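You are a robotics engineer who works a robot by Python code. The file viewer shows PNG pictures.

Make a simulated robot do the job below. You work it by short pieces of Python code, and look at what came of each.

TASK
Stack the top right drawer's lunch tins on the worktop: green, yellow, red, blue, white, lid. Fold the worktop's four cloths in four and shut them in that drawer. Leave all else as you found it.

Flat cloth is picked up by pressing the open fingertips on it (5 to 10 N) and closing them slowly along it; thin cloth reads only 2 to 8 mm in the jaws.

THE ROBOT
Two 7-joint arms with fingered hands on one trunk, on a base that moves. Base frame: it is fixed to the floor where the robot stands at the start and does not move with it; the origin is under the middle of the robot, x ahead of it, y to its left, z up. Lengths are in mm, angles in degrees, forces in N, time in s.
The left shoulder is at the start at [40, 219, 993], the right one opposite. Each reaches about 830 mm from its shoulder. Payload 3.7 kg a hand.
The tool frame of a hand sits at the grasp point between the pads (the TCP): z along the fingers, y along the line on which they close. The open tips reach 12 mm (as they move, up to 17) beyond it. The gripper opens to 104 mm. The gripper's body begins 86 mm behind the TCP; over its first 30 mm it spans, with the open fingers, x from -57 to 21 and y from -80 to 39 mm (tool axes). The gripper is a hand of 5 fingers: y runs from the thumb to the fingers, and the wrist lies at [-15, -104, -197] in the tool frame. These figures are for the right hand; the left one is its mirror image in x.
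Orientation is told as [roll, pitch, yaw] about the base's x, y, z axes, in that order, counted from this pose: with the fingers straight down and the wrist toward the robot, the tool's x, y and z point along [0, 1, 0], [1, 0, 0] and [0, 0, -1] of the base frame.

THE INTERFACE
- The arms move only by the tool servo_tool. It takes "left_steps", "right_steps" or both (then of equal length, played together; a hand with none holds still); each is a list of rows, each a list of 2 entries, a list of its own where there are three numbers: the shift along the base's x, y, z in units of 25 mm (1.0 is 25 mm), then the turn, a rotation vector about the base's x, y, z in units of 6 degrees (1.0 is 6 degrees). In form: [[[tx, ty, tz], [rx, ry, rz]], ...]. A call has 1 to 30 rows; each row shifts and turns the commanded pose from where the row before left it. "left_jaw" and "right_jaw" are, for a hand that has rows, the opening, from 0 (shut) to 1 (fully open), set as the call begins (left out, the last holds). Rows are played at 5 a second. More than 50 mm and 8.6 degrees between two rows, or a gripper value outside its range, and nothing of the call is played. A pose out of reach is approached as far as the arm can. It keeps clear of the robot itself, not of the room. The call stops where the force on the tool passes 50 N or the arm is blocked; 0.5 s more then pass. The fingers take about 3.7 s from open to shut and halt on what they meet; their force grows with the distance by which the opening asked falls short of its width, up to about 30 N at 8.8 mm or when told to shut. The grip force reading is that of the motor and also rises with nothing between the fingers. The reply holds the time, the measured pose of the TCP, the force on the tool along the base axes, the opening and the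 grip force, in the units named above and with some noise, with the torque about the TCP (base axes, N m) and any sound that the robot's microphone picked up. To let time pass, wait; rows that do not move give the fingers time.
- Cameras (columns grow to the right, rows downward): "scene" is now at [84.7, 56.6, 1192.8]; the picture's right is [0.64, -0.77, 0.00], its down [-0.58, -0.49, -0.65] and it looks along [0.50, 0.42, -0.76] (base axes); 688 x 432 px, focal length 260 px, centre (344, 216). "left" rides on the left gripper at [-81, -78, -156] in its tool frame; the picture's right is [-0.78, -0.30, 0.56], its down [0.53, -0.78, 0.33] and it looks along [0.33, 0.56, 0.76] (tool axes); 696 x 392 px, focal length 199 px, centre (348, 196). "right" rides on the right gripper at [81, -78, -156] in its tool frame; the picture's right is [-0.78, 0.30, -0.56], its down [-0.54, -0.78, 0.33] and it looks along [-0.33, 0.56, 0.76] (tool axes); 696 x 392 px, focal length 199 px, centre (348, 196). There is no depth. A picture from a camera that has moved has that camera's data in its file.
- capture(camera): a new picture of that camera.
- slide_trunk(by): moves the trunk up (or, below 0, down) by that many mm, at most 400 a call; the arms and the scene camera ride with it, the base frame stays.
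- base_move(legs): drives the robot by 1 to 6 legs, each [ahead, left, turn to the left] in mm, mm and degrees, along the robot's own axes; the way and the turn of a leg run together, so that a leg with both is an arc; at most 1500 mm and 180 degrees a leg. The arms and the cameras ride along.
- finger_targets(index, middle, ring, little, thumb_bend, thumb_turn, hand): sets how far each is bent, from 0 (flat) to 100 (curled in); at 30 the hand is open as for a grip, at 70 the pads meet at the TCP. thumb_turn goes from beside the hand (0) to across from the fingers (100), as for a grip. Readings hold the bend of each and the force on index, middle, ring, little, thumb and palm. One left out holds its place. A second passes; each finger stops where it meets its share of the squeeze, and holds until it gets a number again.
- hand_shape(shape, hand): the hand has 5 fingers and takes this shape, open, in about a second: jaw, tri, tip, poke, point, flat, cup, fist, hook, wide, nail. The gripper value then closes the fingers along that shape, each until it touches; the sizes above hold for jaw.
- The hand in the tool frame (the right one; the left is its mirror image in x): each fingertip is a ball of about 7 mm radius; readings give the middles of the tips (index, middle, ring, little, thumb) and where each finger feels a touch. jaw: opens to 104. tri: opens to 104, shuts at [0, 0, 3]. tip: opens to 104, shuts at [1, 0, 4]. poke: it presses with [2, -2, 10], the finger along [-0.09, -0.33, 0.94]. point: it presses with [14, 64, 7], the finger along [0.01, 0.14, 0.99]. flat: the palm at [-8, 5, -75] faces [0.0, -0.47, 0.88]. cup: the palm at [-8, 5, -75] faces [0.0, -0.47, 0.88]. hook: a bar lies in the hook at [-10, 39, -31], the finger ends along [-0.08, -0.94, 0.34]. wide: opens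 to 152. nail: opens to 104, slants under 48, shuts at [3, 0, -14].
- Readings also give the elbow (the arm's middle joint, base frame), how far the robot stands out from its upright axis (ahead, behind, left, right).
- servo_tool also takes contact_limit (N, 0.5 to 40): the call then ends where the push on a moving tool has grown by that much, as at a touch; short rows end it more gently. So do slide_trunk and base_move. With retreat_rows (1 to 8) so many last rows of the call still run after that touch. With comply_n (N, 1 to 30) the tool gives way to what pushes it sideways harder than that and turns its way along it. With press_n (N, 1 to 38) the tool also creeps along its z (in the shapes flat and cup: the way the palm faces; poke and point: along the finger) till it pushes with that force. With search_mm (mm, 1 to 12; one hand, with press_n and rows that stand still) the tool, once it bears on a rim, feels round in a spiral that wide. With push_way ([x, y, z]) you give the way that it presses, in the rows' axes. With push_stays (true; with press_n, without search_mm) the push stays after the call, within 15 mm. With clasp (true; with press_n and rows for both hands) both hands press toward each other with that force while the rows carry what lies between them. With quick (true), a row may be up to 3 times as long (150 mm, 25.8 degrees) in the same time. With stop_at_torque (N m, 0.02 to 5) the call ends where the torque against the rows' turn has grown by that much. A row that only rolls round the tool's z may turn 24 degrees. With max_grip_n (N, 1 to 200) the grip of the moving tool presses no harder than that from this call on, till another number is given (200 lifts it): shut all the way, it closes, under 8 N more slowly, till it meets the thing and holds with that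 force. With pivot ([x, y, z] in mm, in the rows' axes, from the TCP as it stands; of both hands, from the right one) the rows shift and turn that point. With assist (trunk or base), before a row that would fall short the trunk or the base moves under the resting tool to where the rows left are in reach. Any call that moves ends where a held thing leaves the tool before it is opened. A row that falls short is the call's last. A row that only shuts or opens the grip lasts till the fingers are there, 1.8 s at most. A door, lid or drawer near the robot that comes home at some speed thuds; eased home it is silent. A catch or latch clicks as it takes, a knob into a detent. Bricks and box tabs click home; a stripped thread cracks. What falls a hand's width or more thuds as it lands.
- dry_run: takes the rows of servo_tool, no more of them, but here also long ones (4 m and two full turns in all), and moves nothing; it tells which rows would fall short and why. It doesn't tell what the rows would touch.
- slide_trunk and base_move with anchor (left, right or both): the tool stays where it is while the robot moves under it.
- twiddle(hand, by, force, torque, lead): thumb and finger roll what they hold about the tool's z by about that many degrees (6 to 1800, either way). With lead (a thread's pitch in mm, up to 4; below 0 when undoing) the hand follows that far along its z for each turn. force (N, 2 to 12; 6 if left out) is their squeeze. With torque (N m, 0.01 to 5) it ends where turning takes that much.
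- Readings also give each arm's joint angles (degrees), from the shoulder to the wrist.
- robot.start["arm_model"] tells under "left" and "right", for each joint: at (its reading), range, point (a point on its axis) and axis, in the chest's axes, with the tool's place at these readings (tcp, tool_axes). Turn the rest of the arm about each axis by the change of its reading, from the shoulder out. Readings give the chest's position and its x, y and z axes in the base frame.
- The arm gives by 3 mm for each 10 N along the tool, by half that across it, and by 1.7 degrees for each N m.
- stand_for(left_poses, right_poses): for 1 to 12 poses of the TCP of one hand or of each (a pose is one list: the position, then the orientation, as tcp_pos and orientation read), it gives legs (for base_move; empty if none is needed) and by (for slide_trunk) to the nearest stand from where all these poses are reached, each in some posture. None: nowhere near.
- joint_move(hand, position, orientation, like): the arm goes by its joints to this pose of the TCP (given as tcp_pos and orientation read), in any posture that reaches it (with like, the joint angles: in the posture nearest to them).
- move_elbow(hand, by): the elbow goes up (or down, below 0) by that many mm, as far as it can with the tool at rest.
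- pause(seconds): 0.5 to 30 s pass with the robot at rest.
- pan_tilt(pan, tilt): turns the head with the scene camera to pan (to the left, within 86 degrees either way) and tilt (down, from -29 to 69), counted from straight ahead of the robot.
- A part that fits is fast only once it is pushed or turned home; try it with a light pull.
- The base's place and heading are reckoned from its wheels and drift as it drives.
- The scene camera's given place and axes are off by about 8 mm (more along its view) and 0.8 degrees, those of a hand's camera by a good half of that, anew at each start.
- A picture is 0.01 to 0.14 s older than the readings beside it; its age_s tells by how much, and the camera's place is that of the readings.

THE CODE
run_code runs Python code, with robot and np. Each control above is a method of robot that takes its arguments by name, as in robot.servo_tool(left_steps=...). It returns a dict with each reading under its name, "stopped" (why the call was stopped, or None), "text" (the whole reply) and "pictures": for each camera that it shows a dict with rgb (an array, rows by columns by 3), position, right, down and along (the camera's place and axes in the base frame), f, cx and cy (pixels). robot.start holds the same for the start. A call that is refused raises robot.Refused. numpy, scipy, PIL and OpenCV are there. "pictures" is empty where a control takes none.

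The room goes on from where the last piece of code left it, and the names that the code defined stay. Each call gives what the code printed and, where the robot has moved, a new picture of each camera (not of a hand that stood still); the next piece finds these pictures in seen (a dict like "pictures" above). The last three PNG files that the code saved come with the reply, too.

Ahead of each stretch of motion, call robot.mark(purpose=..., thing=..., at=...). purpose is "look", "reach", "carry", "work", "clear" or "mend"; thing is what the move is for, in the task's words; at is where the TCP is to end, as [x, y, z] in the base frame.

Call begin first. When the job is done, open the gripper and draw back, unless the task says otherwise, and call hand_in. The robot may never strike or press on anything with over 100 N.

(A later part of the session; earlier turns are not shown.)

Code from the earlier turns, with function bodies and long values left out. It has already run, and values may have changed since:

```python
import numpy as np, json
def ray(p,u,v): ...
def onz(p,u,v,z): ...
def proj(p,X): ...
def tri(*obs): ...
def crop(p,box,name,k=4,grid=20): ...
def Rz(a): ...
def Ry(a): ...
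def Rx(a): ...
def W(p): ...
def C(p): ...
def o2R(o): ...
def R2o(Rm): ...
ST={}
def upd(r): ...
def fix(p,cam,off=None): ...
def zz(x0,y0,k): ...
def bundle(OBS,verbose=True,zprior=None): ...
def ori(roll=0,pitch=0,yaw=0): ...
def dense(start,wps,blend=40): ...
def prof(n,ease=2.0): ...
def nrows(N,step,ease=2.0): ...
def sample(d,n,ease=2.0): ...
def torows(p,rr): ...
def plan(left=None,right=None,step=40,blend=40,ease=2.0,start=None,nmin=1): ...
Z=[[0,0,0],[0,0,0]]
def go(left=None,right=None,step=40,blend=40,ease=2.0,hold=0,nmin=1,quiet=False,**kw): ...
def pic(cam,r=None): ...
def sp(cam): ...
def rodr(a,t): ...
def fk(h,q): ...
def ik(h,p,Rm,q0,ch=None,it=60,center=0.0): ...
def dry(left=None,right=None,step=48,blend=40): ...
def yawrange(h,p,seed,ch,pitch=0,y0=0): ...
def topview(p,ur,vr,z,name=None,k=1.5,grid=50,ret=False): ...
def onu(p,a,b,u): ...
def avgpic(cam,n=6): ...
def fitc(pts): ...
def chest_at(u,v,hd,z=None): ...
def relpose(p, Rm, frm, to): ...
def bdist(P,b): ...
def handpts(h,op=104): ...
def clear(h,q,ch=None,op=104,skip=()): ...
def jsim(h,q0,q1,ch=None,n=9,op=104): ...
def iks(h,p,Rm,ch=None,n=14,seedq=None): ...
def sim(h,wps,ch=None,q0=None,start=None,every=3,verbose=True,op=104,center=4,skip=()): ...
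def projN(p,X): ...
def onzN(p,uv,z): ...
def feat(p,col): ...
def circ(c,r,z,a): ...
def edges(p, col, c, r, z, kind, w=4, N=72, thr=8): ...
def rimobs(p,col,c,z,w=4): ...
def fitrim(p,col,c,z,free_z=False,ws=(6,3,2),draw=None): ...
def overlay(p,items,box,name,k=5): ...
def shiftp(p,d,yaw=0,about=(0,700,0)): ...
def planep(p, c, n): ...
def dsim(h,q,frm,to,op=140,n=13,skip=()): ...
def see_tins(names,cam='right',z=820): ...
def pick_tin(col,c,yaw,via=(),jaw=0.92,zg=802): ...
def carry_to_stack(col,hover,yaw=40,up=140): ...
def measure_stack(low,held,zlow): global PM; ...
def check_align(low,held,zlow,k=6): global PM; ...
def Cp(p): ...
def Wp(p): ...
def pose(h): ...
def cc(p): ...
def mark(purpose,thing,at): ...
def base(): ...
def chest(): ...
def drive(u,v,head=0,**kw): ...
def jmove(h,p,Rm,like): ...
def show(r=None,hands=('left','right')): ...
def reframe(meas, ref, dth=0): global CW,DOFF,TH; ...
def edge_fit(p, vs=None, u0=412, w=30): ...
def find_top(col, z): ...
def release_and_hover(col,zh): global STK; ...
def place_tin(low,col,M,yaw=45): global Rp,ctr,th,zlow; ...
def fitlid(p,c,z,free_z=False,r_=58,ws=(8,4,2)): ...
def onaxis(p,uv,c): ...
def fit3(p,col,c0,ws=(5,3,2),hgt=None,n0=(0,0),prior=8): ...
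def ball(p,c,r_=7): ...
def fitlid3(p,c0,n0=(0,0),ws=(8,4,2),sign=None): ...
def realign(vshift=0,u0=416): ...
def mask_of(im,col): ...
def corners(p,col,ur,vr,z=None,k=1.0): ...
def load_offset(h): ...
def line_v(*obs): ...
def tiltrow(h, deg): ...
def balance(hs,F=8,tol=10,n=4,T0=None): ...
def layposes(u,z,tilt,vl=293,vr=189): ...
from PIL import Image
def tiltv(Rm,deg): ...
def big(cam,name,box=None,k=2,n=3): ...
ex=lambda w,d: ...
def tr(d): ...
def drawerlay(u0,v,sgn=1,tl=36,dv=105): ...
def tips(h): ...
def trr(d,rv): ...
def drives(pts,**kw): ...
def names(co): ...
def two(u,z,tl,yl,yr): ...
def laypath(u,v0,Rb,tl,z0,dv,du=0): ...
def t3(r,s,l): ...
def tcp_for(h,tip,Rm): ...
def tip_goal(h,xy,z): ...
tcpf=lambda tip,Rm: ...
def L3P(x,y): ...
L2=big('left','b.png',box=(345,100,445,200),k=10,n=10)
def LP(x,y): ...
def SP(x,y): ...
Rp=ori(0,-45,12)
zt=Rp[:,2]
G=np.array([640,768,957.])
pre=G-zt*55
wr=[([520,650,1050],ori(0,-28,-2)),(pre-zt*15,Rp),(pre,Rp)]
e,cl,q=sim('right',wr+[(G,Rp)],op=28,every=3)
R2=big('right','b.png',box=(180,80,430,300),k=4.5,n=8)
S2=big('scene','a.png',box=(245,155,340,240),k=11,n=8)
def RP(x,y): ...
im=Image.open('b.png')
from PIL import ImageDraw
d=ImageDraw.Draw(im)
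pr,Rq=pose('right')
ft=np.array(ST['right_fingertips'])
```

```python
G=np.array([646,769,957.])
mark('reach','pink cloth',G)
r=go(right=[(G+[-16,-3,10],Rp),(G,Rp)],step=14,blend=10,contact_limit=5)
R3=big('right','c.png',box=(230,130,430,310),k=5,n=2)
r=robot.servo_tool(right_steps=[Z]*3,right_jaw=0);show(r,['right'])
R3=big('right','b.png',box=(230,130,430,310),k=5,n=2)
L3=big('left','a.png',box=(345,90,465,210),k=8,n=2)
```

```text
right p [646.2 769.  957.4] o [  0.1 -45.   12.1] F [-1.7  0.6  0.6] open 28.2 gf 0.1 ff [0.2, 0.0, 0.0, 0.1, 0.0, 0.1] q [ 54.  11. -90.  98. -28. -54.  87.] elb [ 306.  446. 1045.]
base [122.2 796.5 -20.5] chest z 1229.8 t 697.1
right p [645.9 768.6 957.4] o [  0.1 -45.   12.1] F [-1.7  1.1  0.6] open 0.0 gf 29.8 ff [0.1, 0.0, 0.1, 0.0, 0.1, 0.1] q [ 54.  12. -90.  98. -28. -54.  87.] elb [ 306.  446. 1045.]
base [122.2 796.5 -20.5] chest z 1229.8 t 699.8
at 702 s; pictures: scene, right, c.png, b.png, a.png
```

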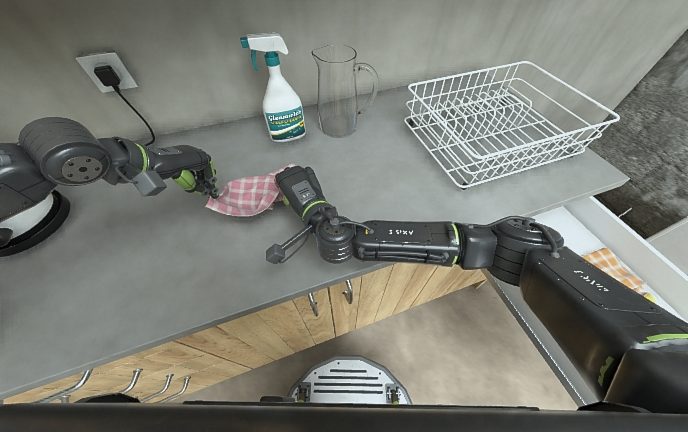

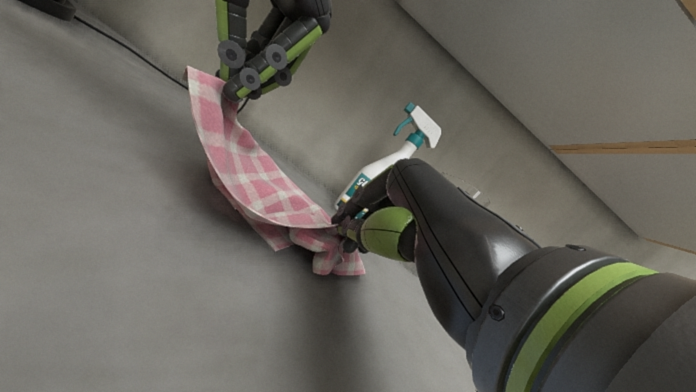

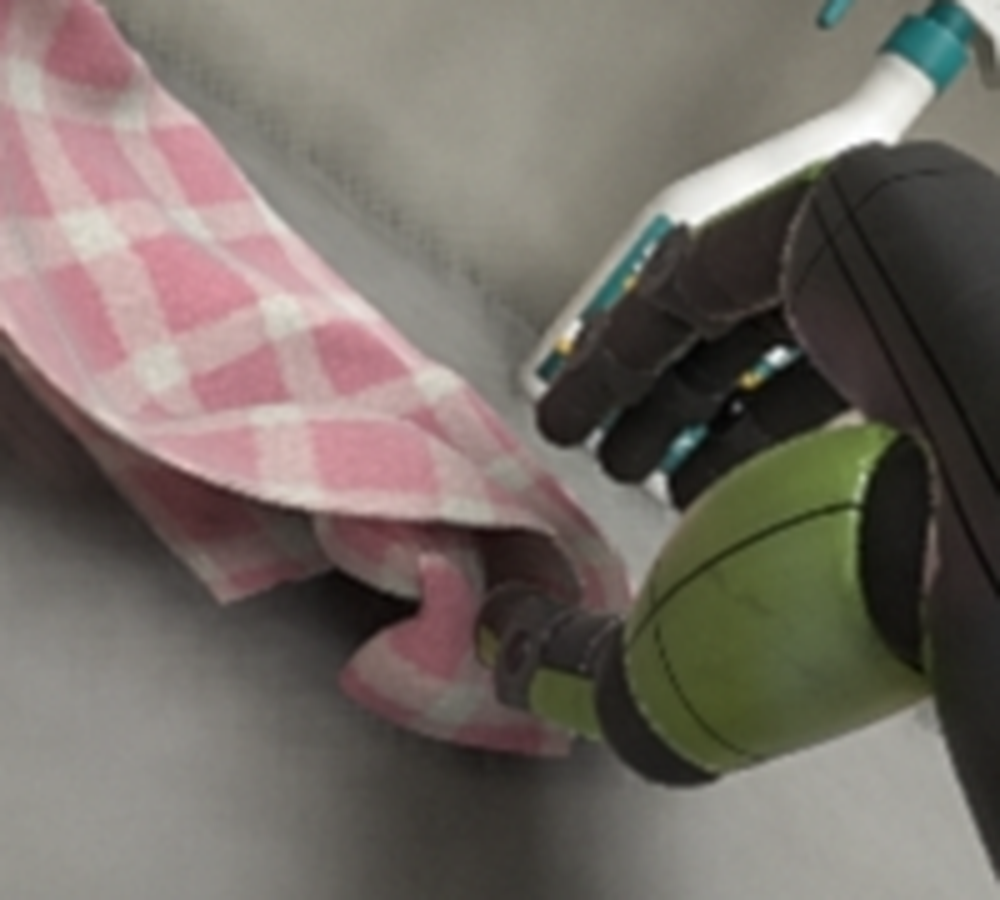

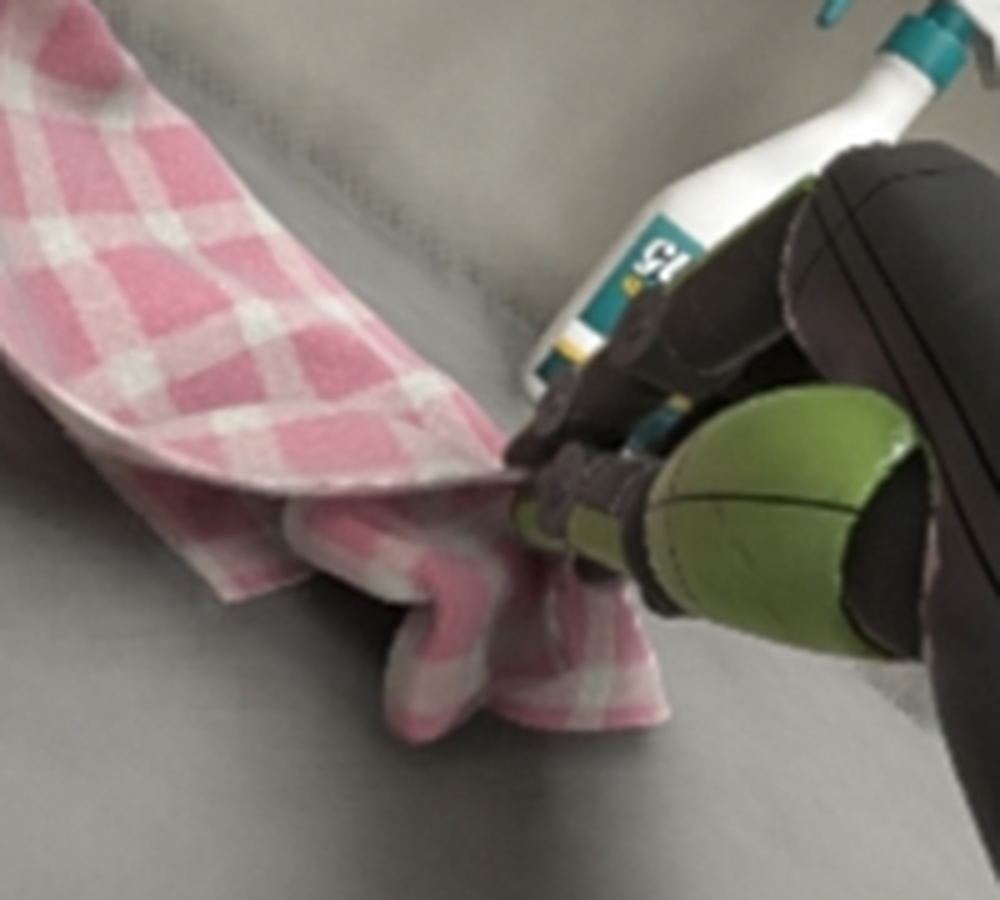

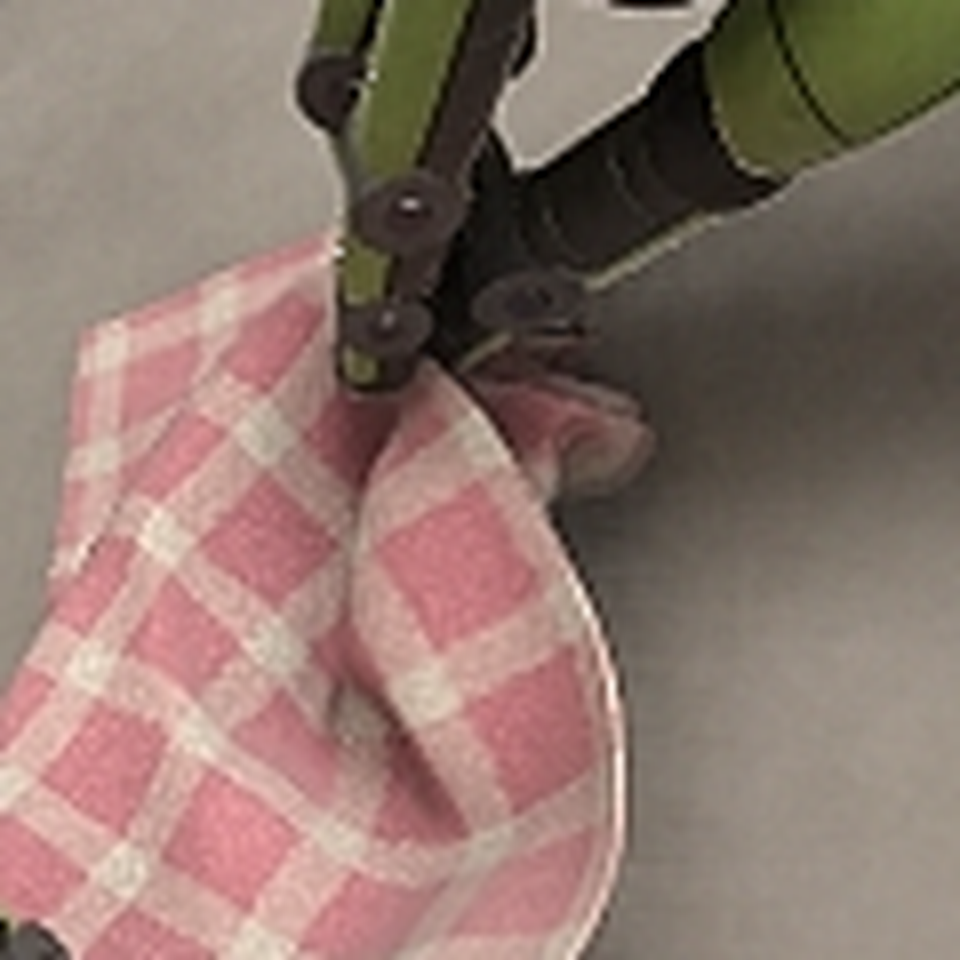

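```python
vc,hs=815,84
pl,Rl=pose('left');pr,Rq=pose('right')
def tw(u,z,tl,yl,yr,dl=0): return ([u+dl,vc+hs,z],Ry(tl)@ori(0,0,yl)),([u,vc-hs,z],Ry(tl)@ori(0,0,yr))
a=tw(660,1060,-12,-42,12);b=tw(700,1175,-22,-35,15)
wl=[a[0],b[0]];wr=[([655,748,1030],ori(0,-36,12)),b[1]]
el,cl,ql=sim('left',wl,op=10,verbose=False);er,cr,qr=sim('right',wr,op=10,verbose=False);print(el,cl,ql,er,cr,qr)
st=(86,891,0)
for h,w,q in(('left',b[0],ql),('right',b[1],qr)):
    for t in (.33,.66,1):
        bb=np.array(base())+t*(np.array(st)-base());q,ep,er_,pts=ik(h,np.array(w[0],float),w[1],q,chest_at(*bb),center=4);print(h,t,q.round(),round(ep),round(er_),clear(h,q,chest_at(*bb),10))
assert el<2 and er<2
mark('carry','pink cloth',b[1][0])
r=go(wl,wr,step=22,hold=2)
S2=big('scene','a.png',box=(110,20,370,240),k=4,n=2)
```

```text
0 (46, 'stack', 'upper', 2) [ 79.   71.6 -56.2 122.1  59.6 -71.2  31.3] 0 (68, 'upper', 'hand', 8) [ 91.6   5.5 -74.8  86.   45.4 -66.9  46.6]
left 0.33 [ 81.  54. -60. 113.  54. -73.  30.] 0 0 (60, 'upper', 'hand')
left 0.66 [ 84.  38. -63. 102.  51. -72.  29.] 0 0 (60, 'upper', 'hand')
left 1 [ 86.  22. -66.  90.  50. -69.  26.] 0 0 (60, 'upper', 'hand')
right 0.33 [ 91.  17. -74.  91.  46. -67.  46.] 0 0 (68, 'upper', 'hand')
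right 0.66 [ 90.  30. -72.  96.  48. -68.  44.] 0 0 (68, 'upper', 'hand')
right 1 [ 88.  43. -71. 101.  50. -67.  42.] 0 0 (68, 'upper', 'hand')
left p [ 700.1  898.3 1174.6] o [ 13.1 -18.1 -37.3] F [ 0.2 -1.1 -0.2] open 0.0 gf 30.2 ff [0.0, 0.1, 0.0, 0.0, 0.0, 0.0] q [ 80.  72. -58. 123.  59. -70.  32.] elb [ 448. 1224. 1224.]
right p [ 700.9  730.4 1175.4] o [ -5.8 -21.2  16.1] F [-0.8  0.3  0. ] open 0.0 gf 30.1 ff [0.0, 0.1, 0.0, 0.1, 0.0, 0.0] q [ 93.   6. -77.  86.  46. -66.  48.] elb [ 374.  450. 1254.]
base [122.2 796.5 -20.5] chest z 1232.7 t 705.9
at 707 s; pictures: scene, right, left, a.png
```

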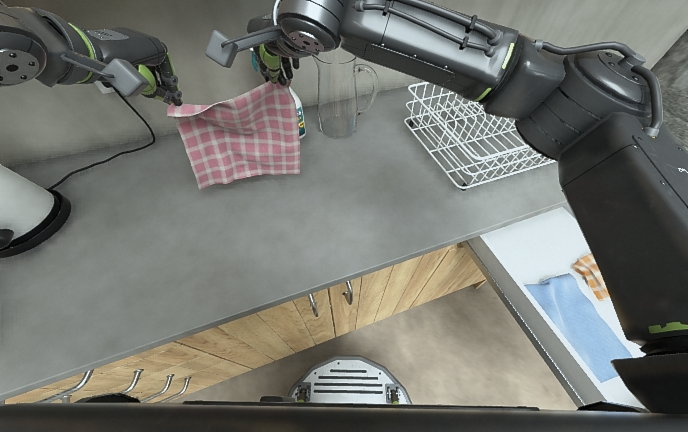

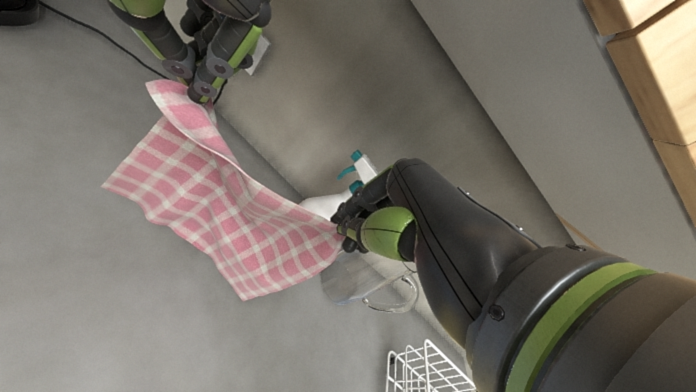

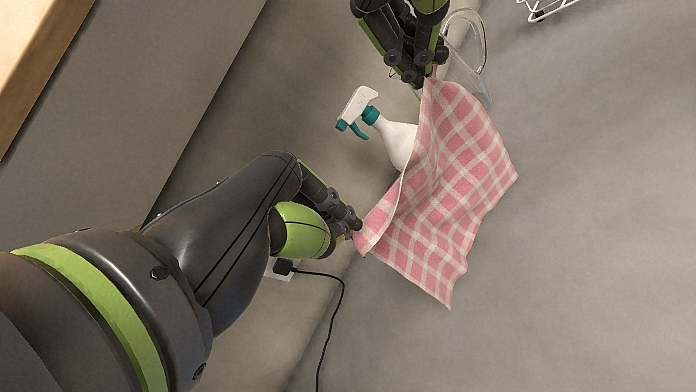

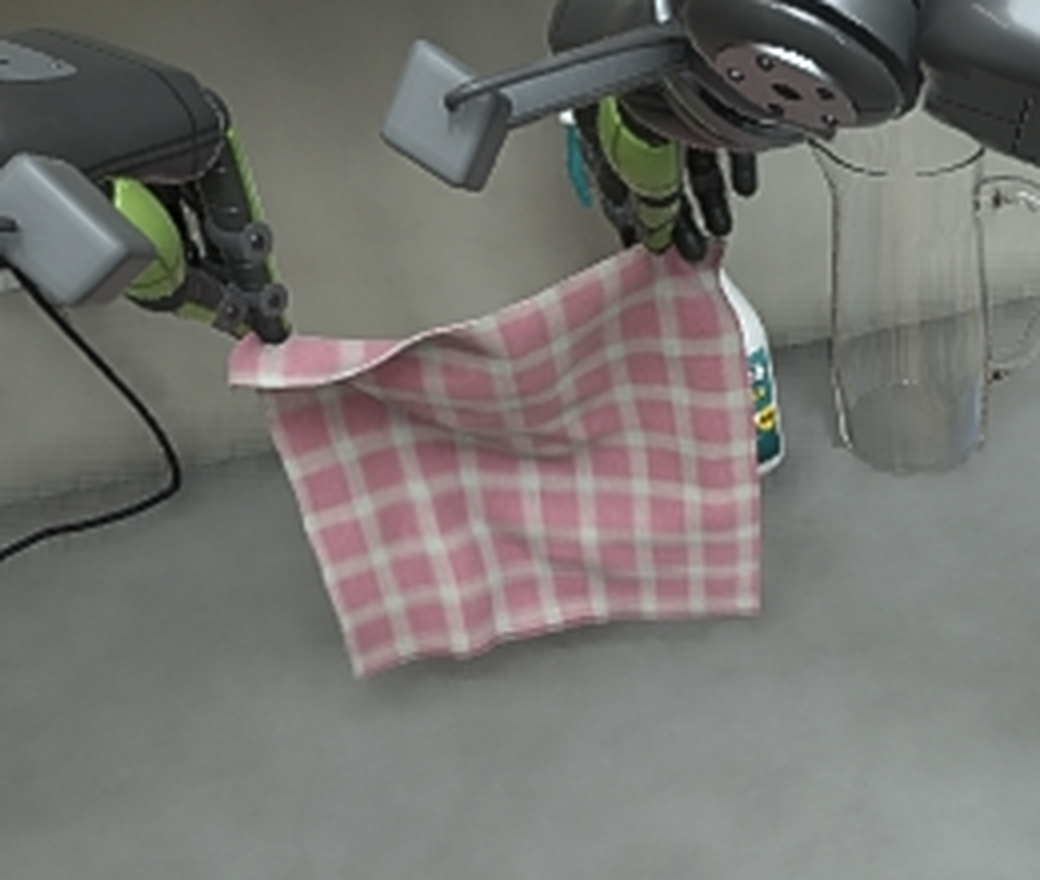

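```python
mark('carry','pink cloth',[700,731,1175])
r=drive(86,891,0,anchor='both');show(r)
realign()
S2=big('scene','a.png',box=(230,20,490,240),k=4,n=2)
L2=big('left','b.png',box=(330,50,550,330),k=3.5,n=2)
show()
```

```text
left p [ 699.9  895.1 1174. ] o [ 13.3 -18.  -37.7] F [ 0.6 -1.3  0.1] open 0.0 gf 29.5 ff [0.1, 0.0, 0.0, 0.1, 0.0, 0.0] q [ 87.  23. -67.  91.  50. -68.  27.] elb [ 427. 1214. 1223.]
right p [ 699.9  726.9 1174.6] o [ -5.9 -21.3  16. ] F [-0.4 -0.1  0. ] open 0.0 gf 30.3 ff [0.1, 0.0, 0.0, 0.0, 0.0, 0.1] q [ 90.  44. -72. 102.  50. -66.  43.] elb [ 364.  462. 1236.]
base [ 86.4 891.4  -0.3] chest z 1229.9 t 711.6
realigned du 0.6 deg 0.2 68 81 base [ 87.1 890.3  -0.1]
left p [ 700.5  896.1 1174. ] o [ 13.3 -18.  -37.5] F [ 0.6 -1.3  0.1] open 0.0 gf 29.5 ff [0.1, 0.0, 0.0, 0.1, 0.0, 0.0] q [ 87.  23. -67.  91.  50. -68.  27.] elb [ 427. 1214. 1223.]
right p [ 701.1  727.9 1174.6] o [ -5.9 -21.3  16.2] F [-0.4 -0.1  0. ] open 0.0 gf 30.3 ff [0.1, 0.0, 0.0, 0.0, 0.0, 0.1] q [ 90.  44. -72. 102.  50. -66.  43.] elb [ 366.  462. 1236.]
base [ 87.1 890.3  -0.1] chest z 1229.9 t 711.6
at 712 s; pictures: scene, right, left, a.png, b.png
```

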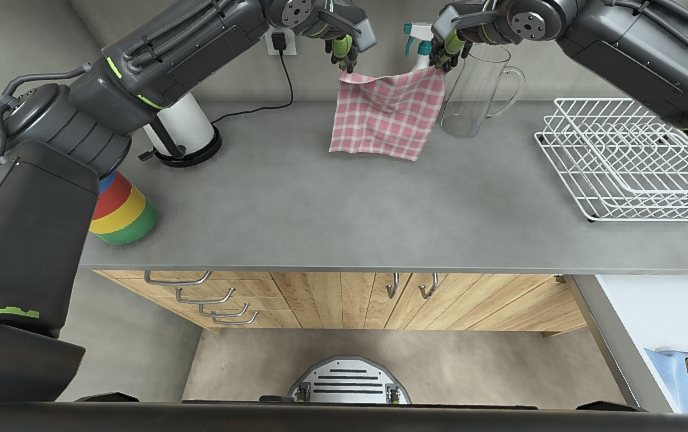

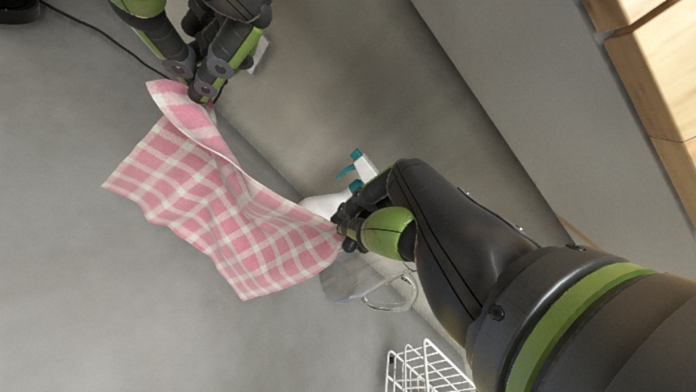

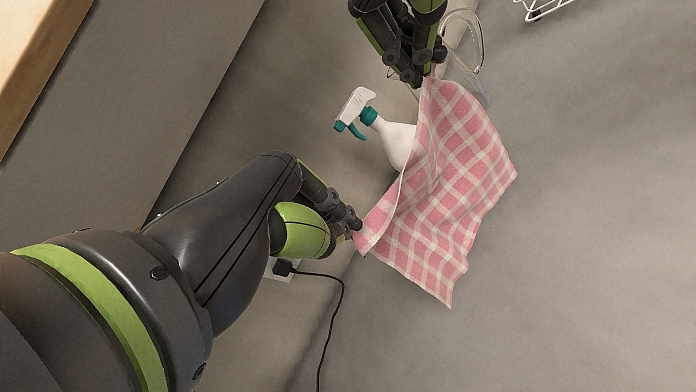

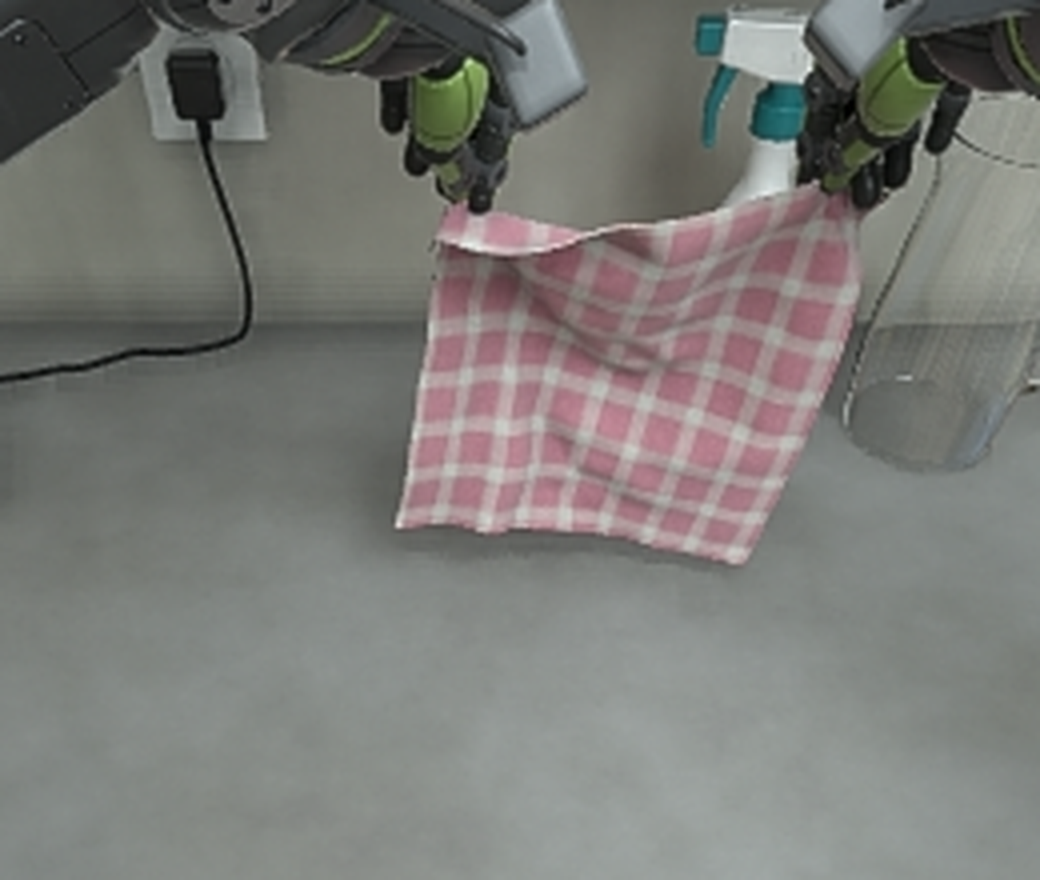

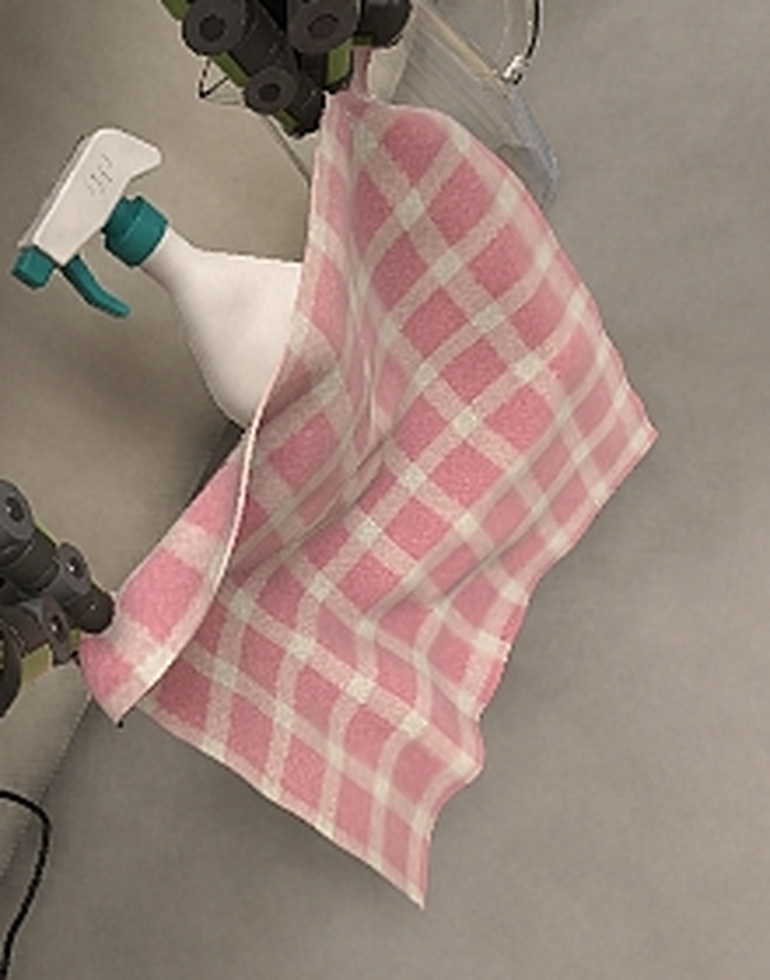

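```python
def LP(x,y): return (L2,330+x/3.5,50+y/3.5)
def SP(x,y): return (S2,230+x/4,20+y/4)
for nm,a,b in [('B',(423,908),(396,528)),('D',(657,432),(745,565)),('A',(120,725),(436,240)),('mid',(528,600),(600,532)),('sag',(248,480),(610,230))]:
    print(nm,tri(LP(*a),SP(*b)))
R2=big('right','b.png',box=(270,170,420,310),k=7,n=4)
```

```text
B (array([689. , 940.4, 979.1]), array([2.4, 2.4]))
D (array([708.5, 712.6, 934.9]), array([4.2, 4.2]))
A (array([ 677.7,  912.2, 1161.6]), array([0.9, 0.9]))
mid (array([716.5, 808.8, 954.4]), array([4.3, 4.3]))
sag (array([ 672.1,  838.2, 1167.2]), array([5.2, 5.2]))
at 712 s; pictures: b.png
```

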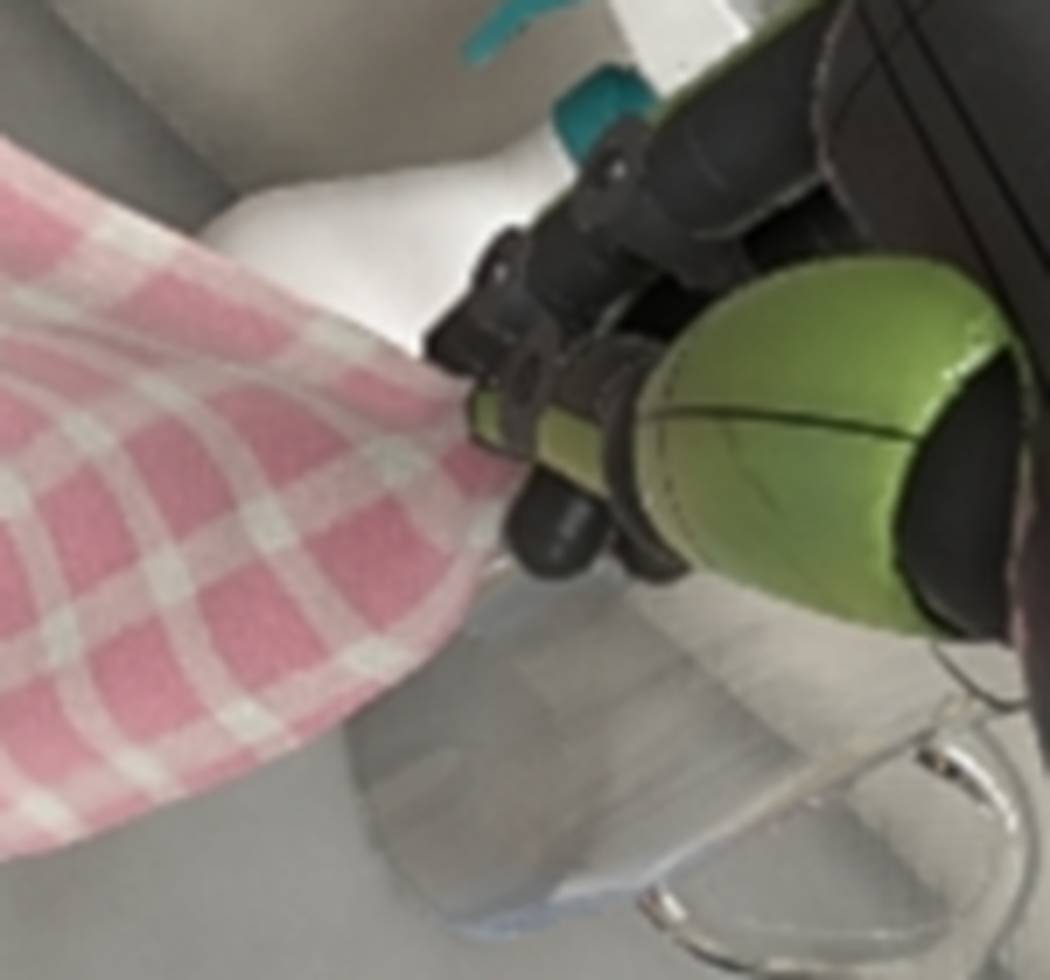

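```python
vl,vr=893,716
def lr(u,z,tl,yl,yr,dz,du): return ([u+du,vl,z+dz],Ry(tl)@ori(0,0,yl)),([u,vr,z],Ry(tl)@ori(0,0,yr))
P=[lr(697,1155,-22,-38,15,-28,0),lr(665,1108,-22,-42,14,-28,0),lr(560,1005,-24,-50,12,-20,8),lr(492,948,-26,-55,10,-6,22),lr(460,932,-28,-58,10,0,28)]
wl=[p[0] for p in P];wr=[p[1] for p in P]
print(sim('left',wl,op=10,every=3,skip=('counter',)))
print(sim('right',wr,op=10,every=3,skip=('counter',)))
dry(wl,wr);
```

```text
0 [ 701.  896. 1174.] q [ 87.  23. -68.  91.  50. -68.  28.] err 0 0 elb [ 431. 1213. 1223.] (60, 'upper', 'hand')
3 [ 676.  893. 1097.] q [ 79.  27. -71.  99.  45. -63.  28.] err 0 0 elb [ 419. 1231. 1183.] (54, 'stack', 'upper')
6 [ 619.  893. 1035.] q [ 72.  32. -75. 111.  36. -62.  32.] err 0 0 elb [ 399. 1255. 1147.] (41, 'stack', 'upper')
9 [558. 893. 977.] q [ 63.  35. -80. 122.  23. -62.  35.] err 0 0 elb [ 374. 1271. 1110.] (46, 'stack', 'upper')
12 [488. 893. 932.] q [ 53.  37. -86. 130.   8. -63.  35.] err 0 0 elb [ 344. 1282. 1075.] (65, 'stack', 'upper')
(0, (41, 'stack', 'upper', 6), array([ 53.4,  37.4, -85.5, 130.5,   7.9, -62.7,  34.7]))
0 [ 701.  728. 1175.] q [ 90.  44. -73. 102.  50. -66.  43.] err 0 0 elb [ 371.  460. 1234.] (68, 'upper', 'hand')
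3 [ 659.  716. 1104.] q [ 81.  52. -75. 115.  40. -65.  53.] err 0 0 elb [ 341.  431. 1200.] (142, 'jug', 'fing')
6 [ 597.  716. 1041.] q [ 70.  57. -77. 129.  24. -67.  66.] err 0 0 elb [ 308.  411. 1170.] (180, 'rack', 'upper')
9 [532. 716. 982.] q [ 57.  61. -82. 139.   3. -71.  76.] err 0 0 elb [ 275.  400. 1137.] (143, 'hnd', 'tip')
12 [460. 716. 932.] q [ 22.  60. -70. 142. -26. -71.  77.] err 10 1 elb [ 202.  402. 1070.] (69, 'hnd', 'tip')
(13, (69, 'hnd', 'tip', 12), array([ 22.1,  60.3, -69.9, 142. , -25.7, -70.7,  77.3]))
8 rows: every row is in reach
at 712 s; pictures: scene
```

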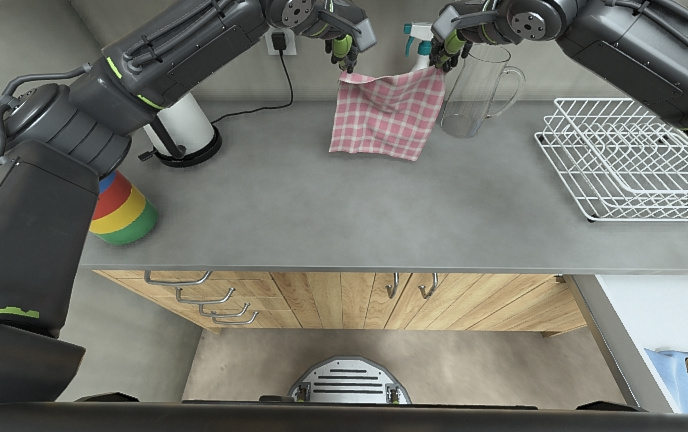

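```python
P=[lr(699,1155,-22,-38,16,-28,0),lr(668,1108,-22,-42,18,-28,0),lr(566,1005,-21,-50,22,-20,8),lr(500,948,-20,-55,25,-6,22),lr(468,931,-19,-58,26,0,28)]
wl=[p[0] for p in P];wr=[p[1] for p in P]
e,cl,q=sim('right',wr,op=10,verbose=False,skip=('counter',));print(e,cl,q)
mark('carry','pink cloth',wr[-1][0])
r=go(wl,wr,step=18,blend=30,hold=1)
S2=big('scene','a.png',box=(250,120,500,300),k=4.5,n=4)
topview(S2,(400,760),(640,1000),916,'c.png',k=2.8,grid=50);
```

```text
1 (77, 'hnd', 'tip', 12) [ 43.9  67.7 -79.1 142.    2.1 -58.7  63.7]
left p [495.5 894.6 931.3] o [ 16.1  -9.8 -59.6] F [ 0.6 -1.2  0.1] open 0.0 gf 29.9 ff [0.1, 0.1, 0.0, 0.0, 0.0, 0.0] q [ 59.  37. -84. 126.  25. -60.  32.] elb [ 356. 1284. 1095.]
right p [467.5 718.1 931.3] o [ -8.7 -17.2  27.4] F [-0.2  0.1  0. ] open 0.0 gf 30.6 ff [0.0, 0.0, 0.1, 0.0, 0.1, 0.0] q [ 52.  68. -87. 142.   1. -58.  67.] elb [ 234.  384. 1145.]
base [ 87.2 890.3  -0.1] chest z 1229.4 t 717.7
at 718 s; pictures: scene, right, left, a.png, c.png
```

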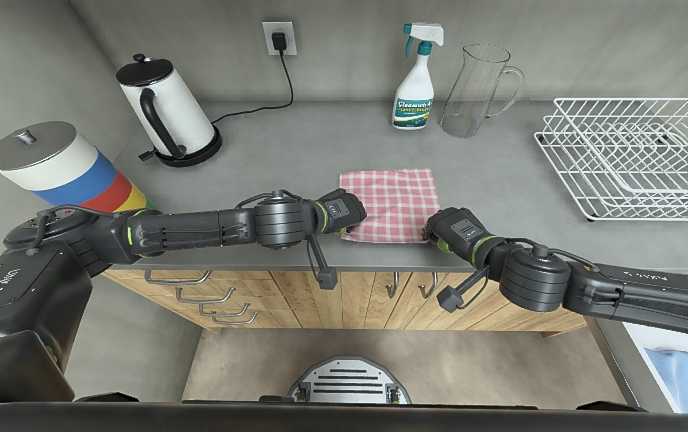

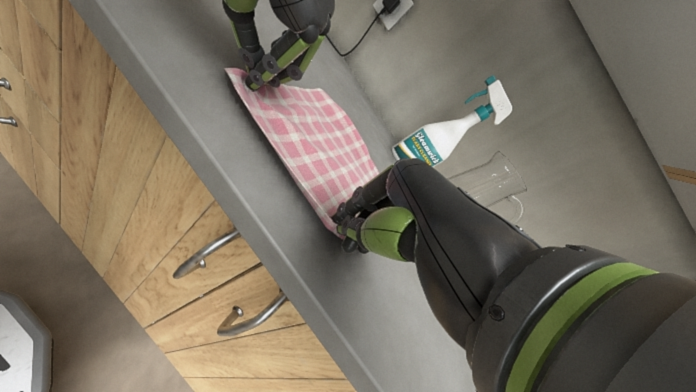

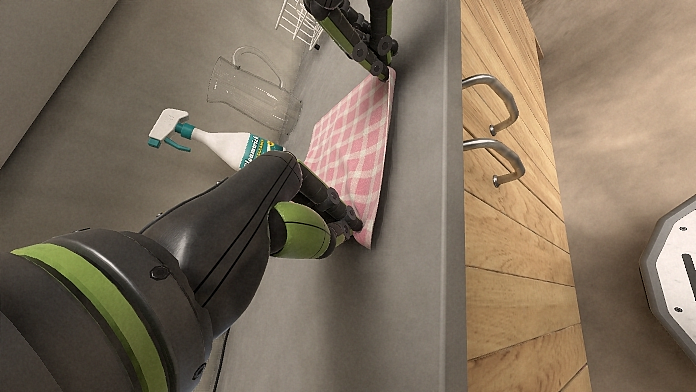

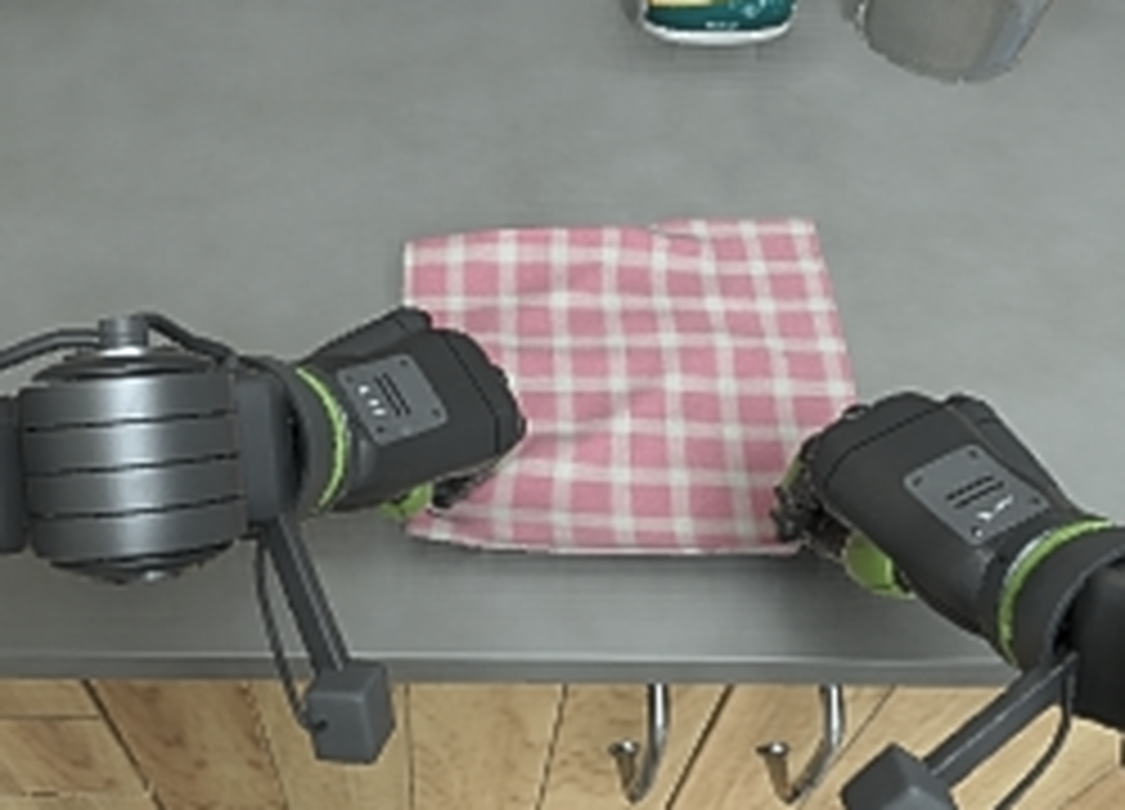

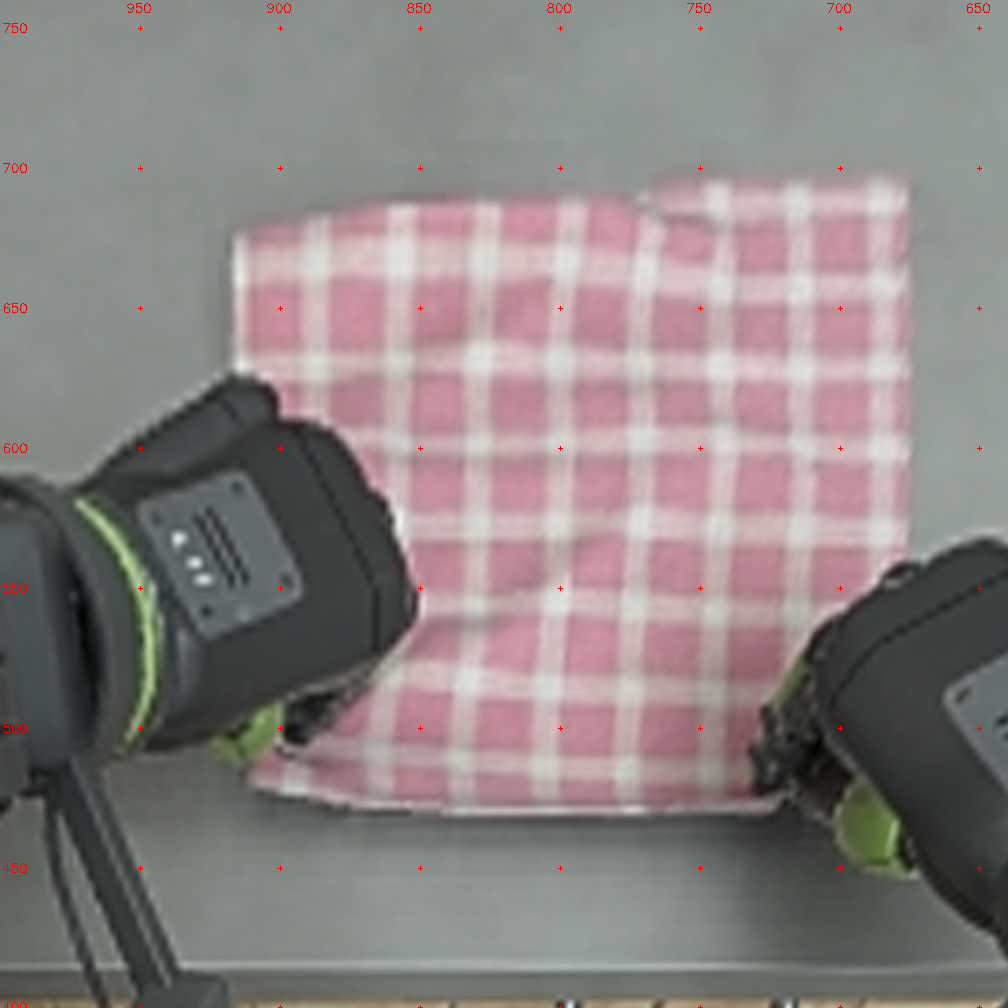

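```python
pl,Rl=pose('left');pr,Rq=pose('right')
wl=[(pl+[-6,22,5],Rl),(pl+[-8,40,22],Ry(-12)@ori(0,0,-64)),([498,915,1000],Ry(-4)@ori(0,0,-75))]
wr=[([455,704,937],Ry(-16)@ori(0,0,40)),([452,688,955],Ry(-12)@ori(0,0,48)),([490,670,1005],Ry(-5)@ori(0,0,62))]
print(sim('left',wl,op=25,verbose=False,skip=('counter',)),sim('right',wr,op=25,verbose=False,skip=('counter',)))
mark('clear','pink cloth',wr[-1][0])
r=robot.servo_tool(left_steps=[tr([0,2,1]),tr([0,2,1]),tr([0,1,1])],right_steps=[tr([0,-1,1]),tr([0,-1,1]),tr([0,0,1])],left_jaw=0.22,right_jaw=0.22);upd(r)
r=go(wl,wr,step=14,blend=15)
S2=big('scene','a.png',box=(250,120,500,300),k=4.5,n=6)
topview(S2,(400,760),(640,1000),916,'c.png',k=2.8,grid=50);
```

```text
(0, (30, 'stack', 'upper', 5), array([ 77.2,  40.6, -81.5, 116.6,  77.6, -56.2,  -0.2])) (0, (81, 'hnd', 'tip', 2), array([ 78.4,  75.1, -83.2, 123.4,  92. , -48.9, -18.1]))
left p [498.1 914.8 999.9] o [  4.   -1.1 -75.2] F [0.1 0.1 0.1] open 19.8 gf 0.0 ff [0.0, 0.0, 0.0, 0.0, 0.0, 0.0] q [ 78.  40. -82. 117.  78. -56.   0.] elb [ 377. 1299. 1178.]
right p [ 490.5  669.5 1005. ] o [-4.4 -2.4 62. ] F [-0.1  0.2 -0.4] open 23.0 gf 0.0 ff [0.0, 0.0, 0.0, 0.0, 0.0, 0.0] q [ 80.  76. -84. 123.  93. -49. -19.] elb [ 223.  368. 1214.]
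base [ 87.2 890.3  -0.1] chest z 1229.1 t 723.0
at 723 s; pictures: scene, right, left, a.png, c.png
```

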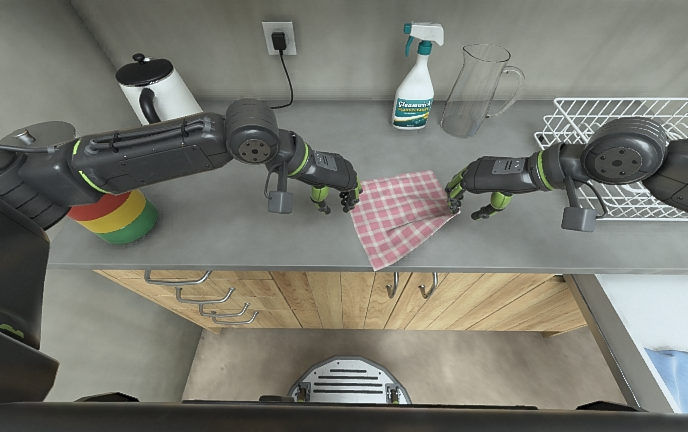

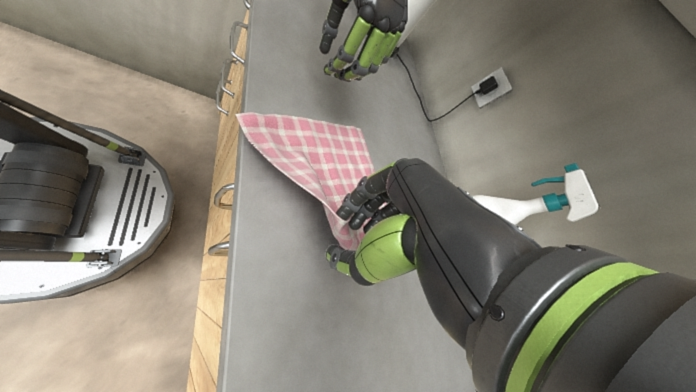

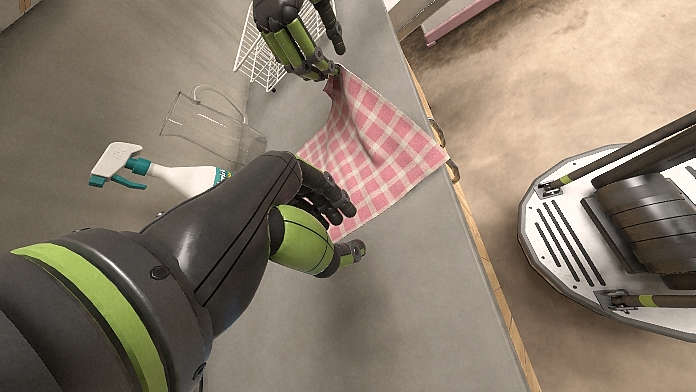

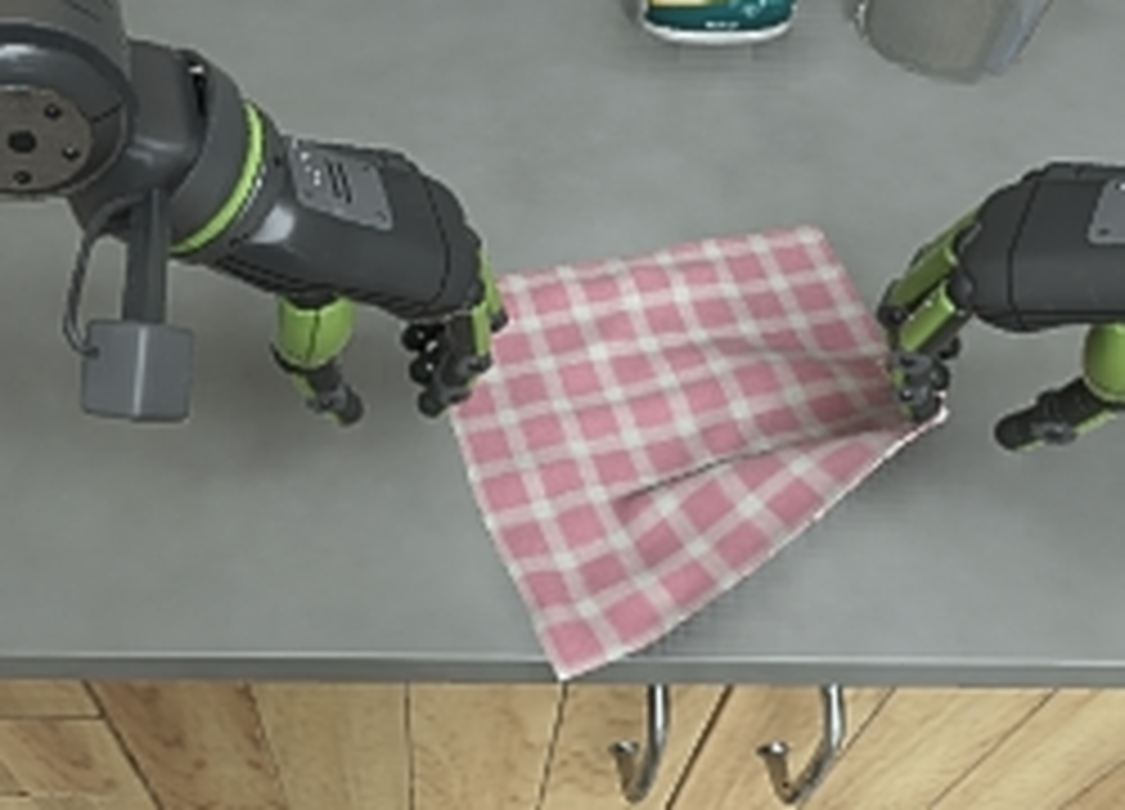

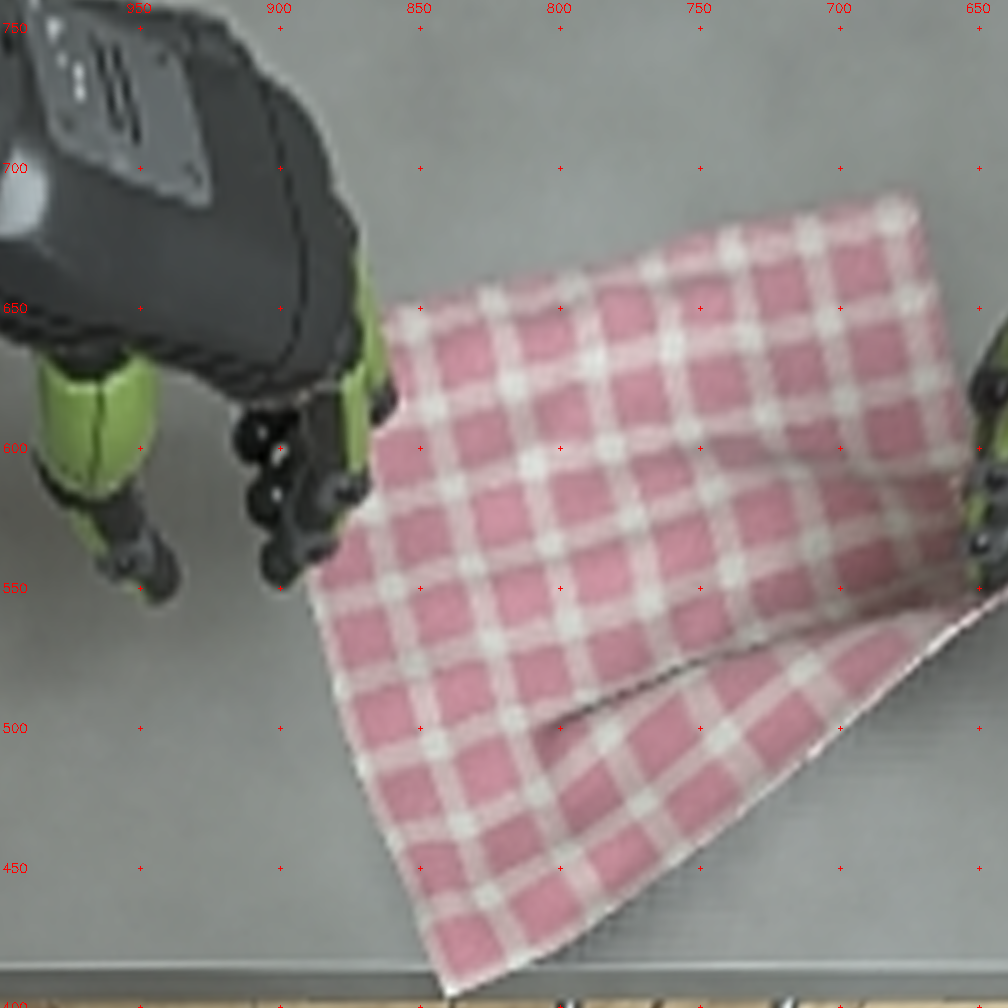

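```python
L2=big('left','a.png',box=(250,0,400,150),k=7,n=6)
R2=big('right','b.png',box=(290,150,420,290),k=7,n=6)
print(tips('right').round(),ST['right_finger bends'] if 'right_finger bends' in ST else [k for k in ST if k.startswith('right')])
```

```text
[[ 495.  689. 1001.]
 [ 509.  680. 1002.]
 [ 524.  673. 1008.]
 [ 537.  667. 1021.]
 [ 482.  652. 1001.]] ['right_tcp_pos', 'right_orientation', 'right_force', 'right_ft_torque', 'right_opening', 'right_finger_force', 'right_shape', 'right_bend', 'right_finger forces', 'right_fingertips', 'right_joint angles', 'right_elbow', "right joints allow a turn about the tool's z of", 'right_mean force', 'right_touch', 'right hand out of reach, approached as far as the arm can']
at 723 s; pictures: a.png, b.png
```

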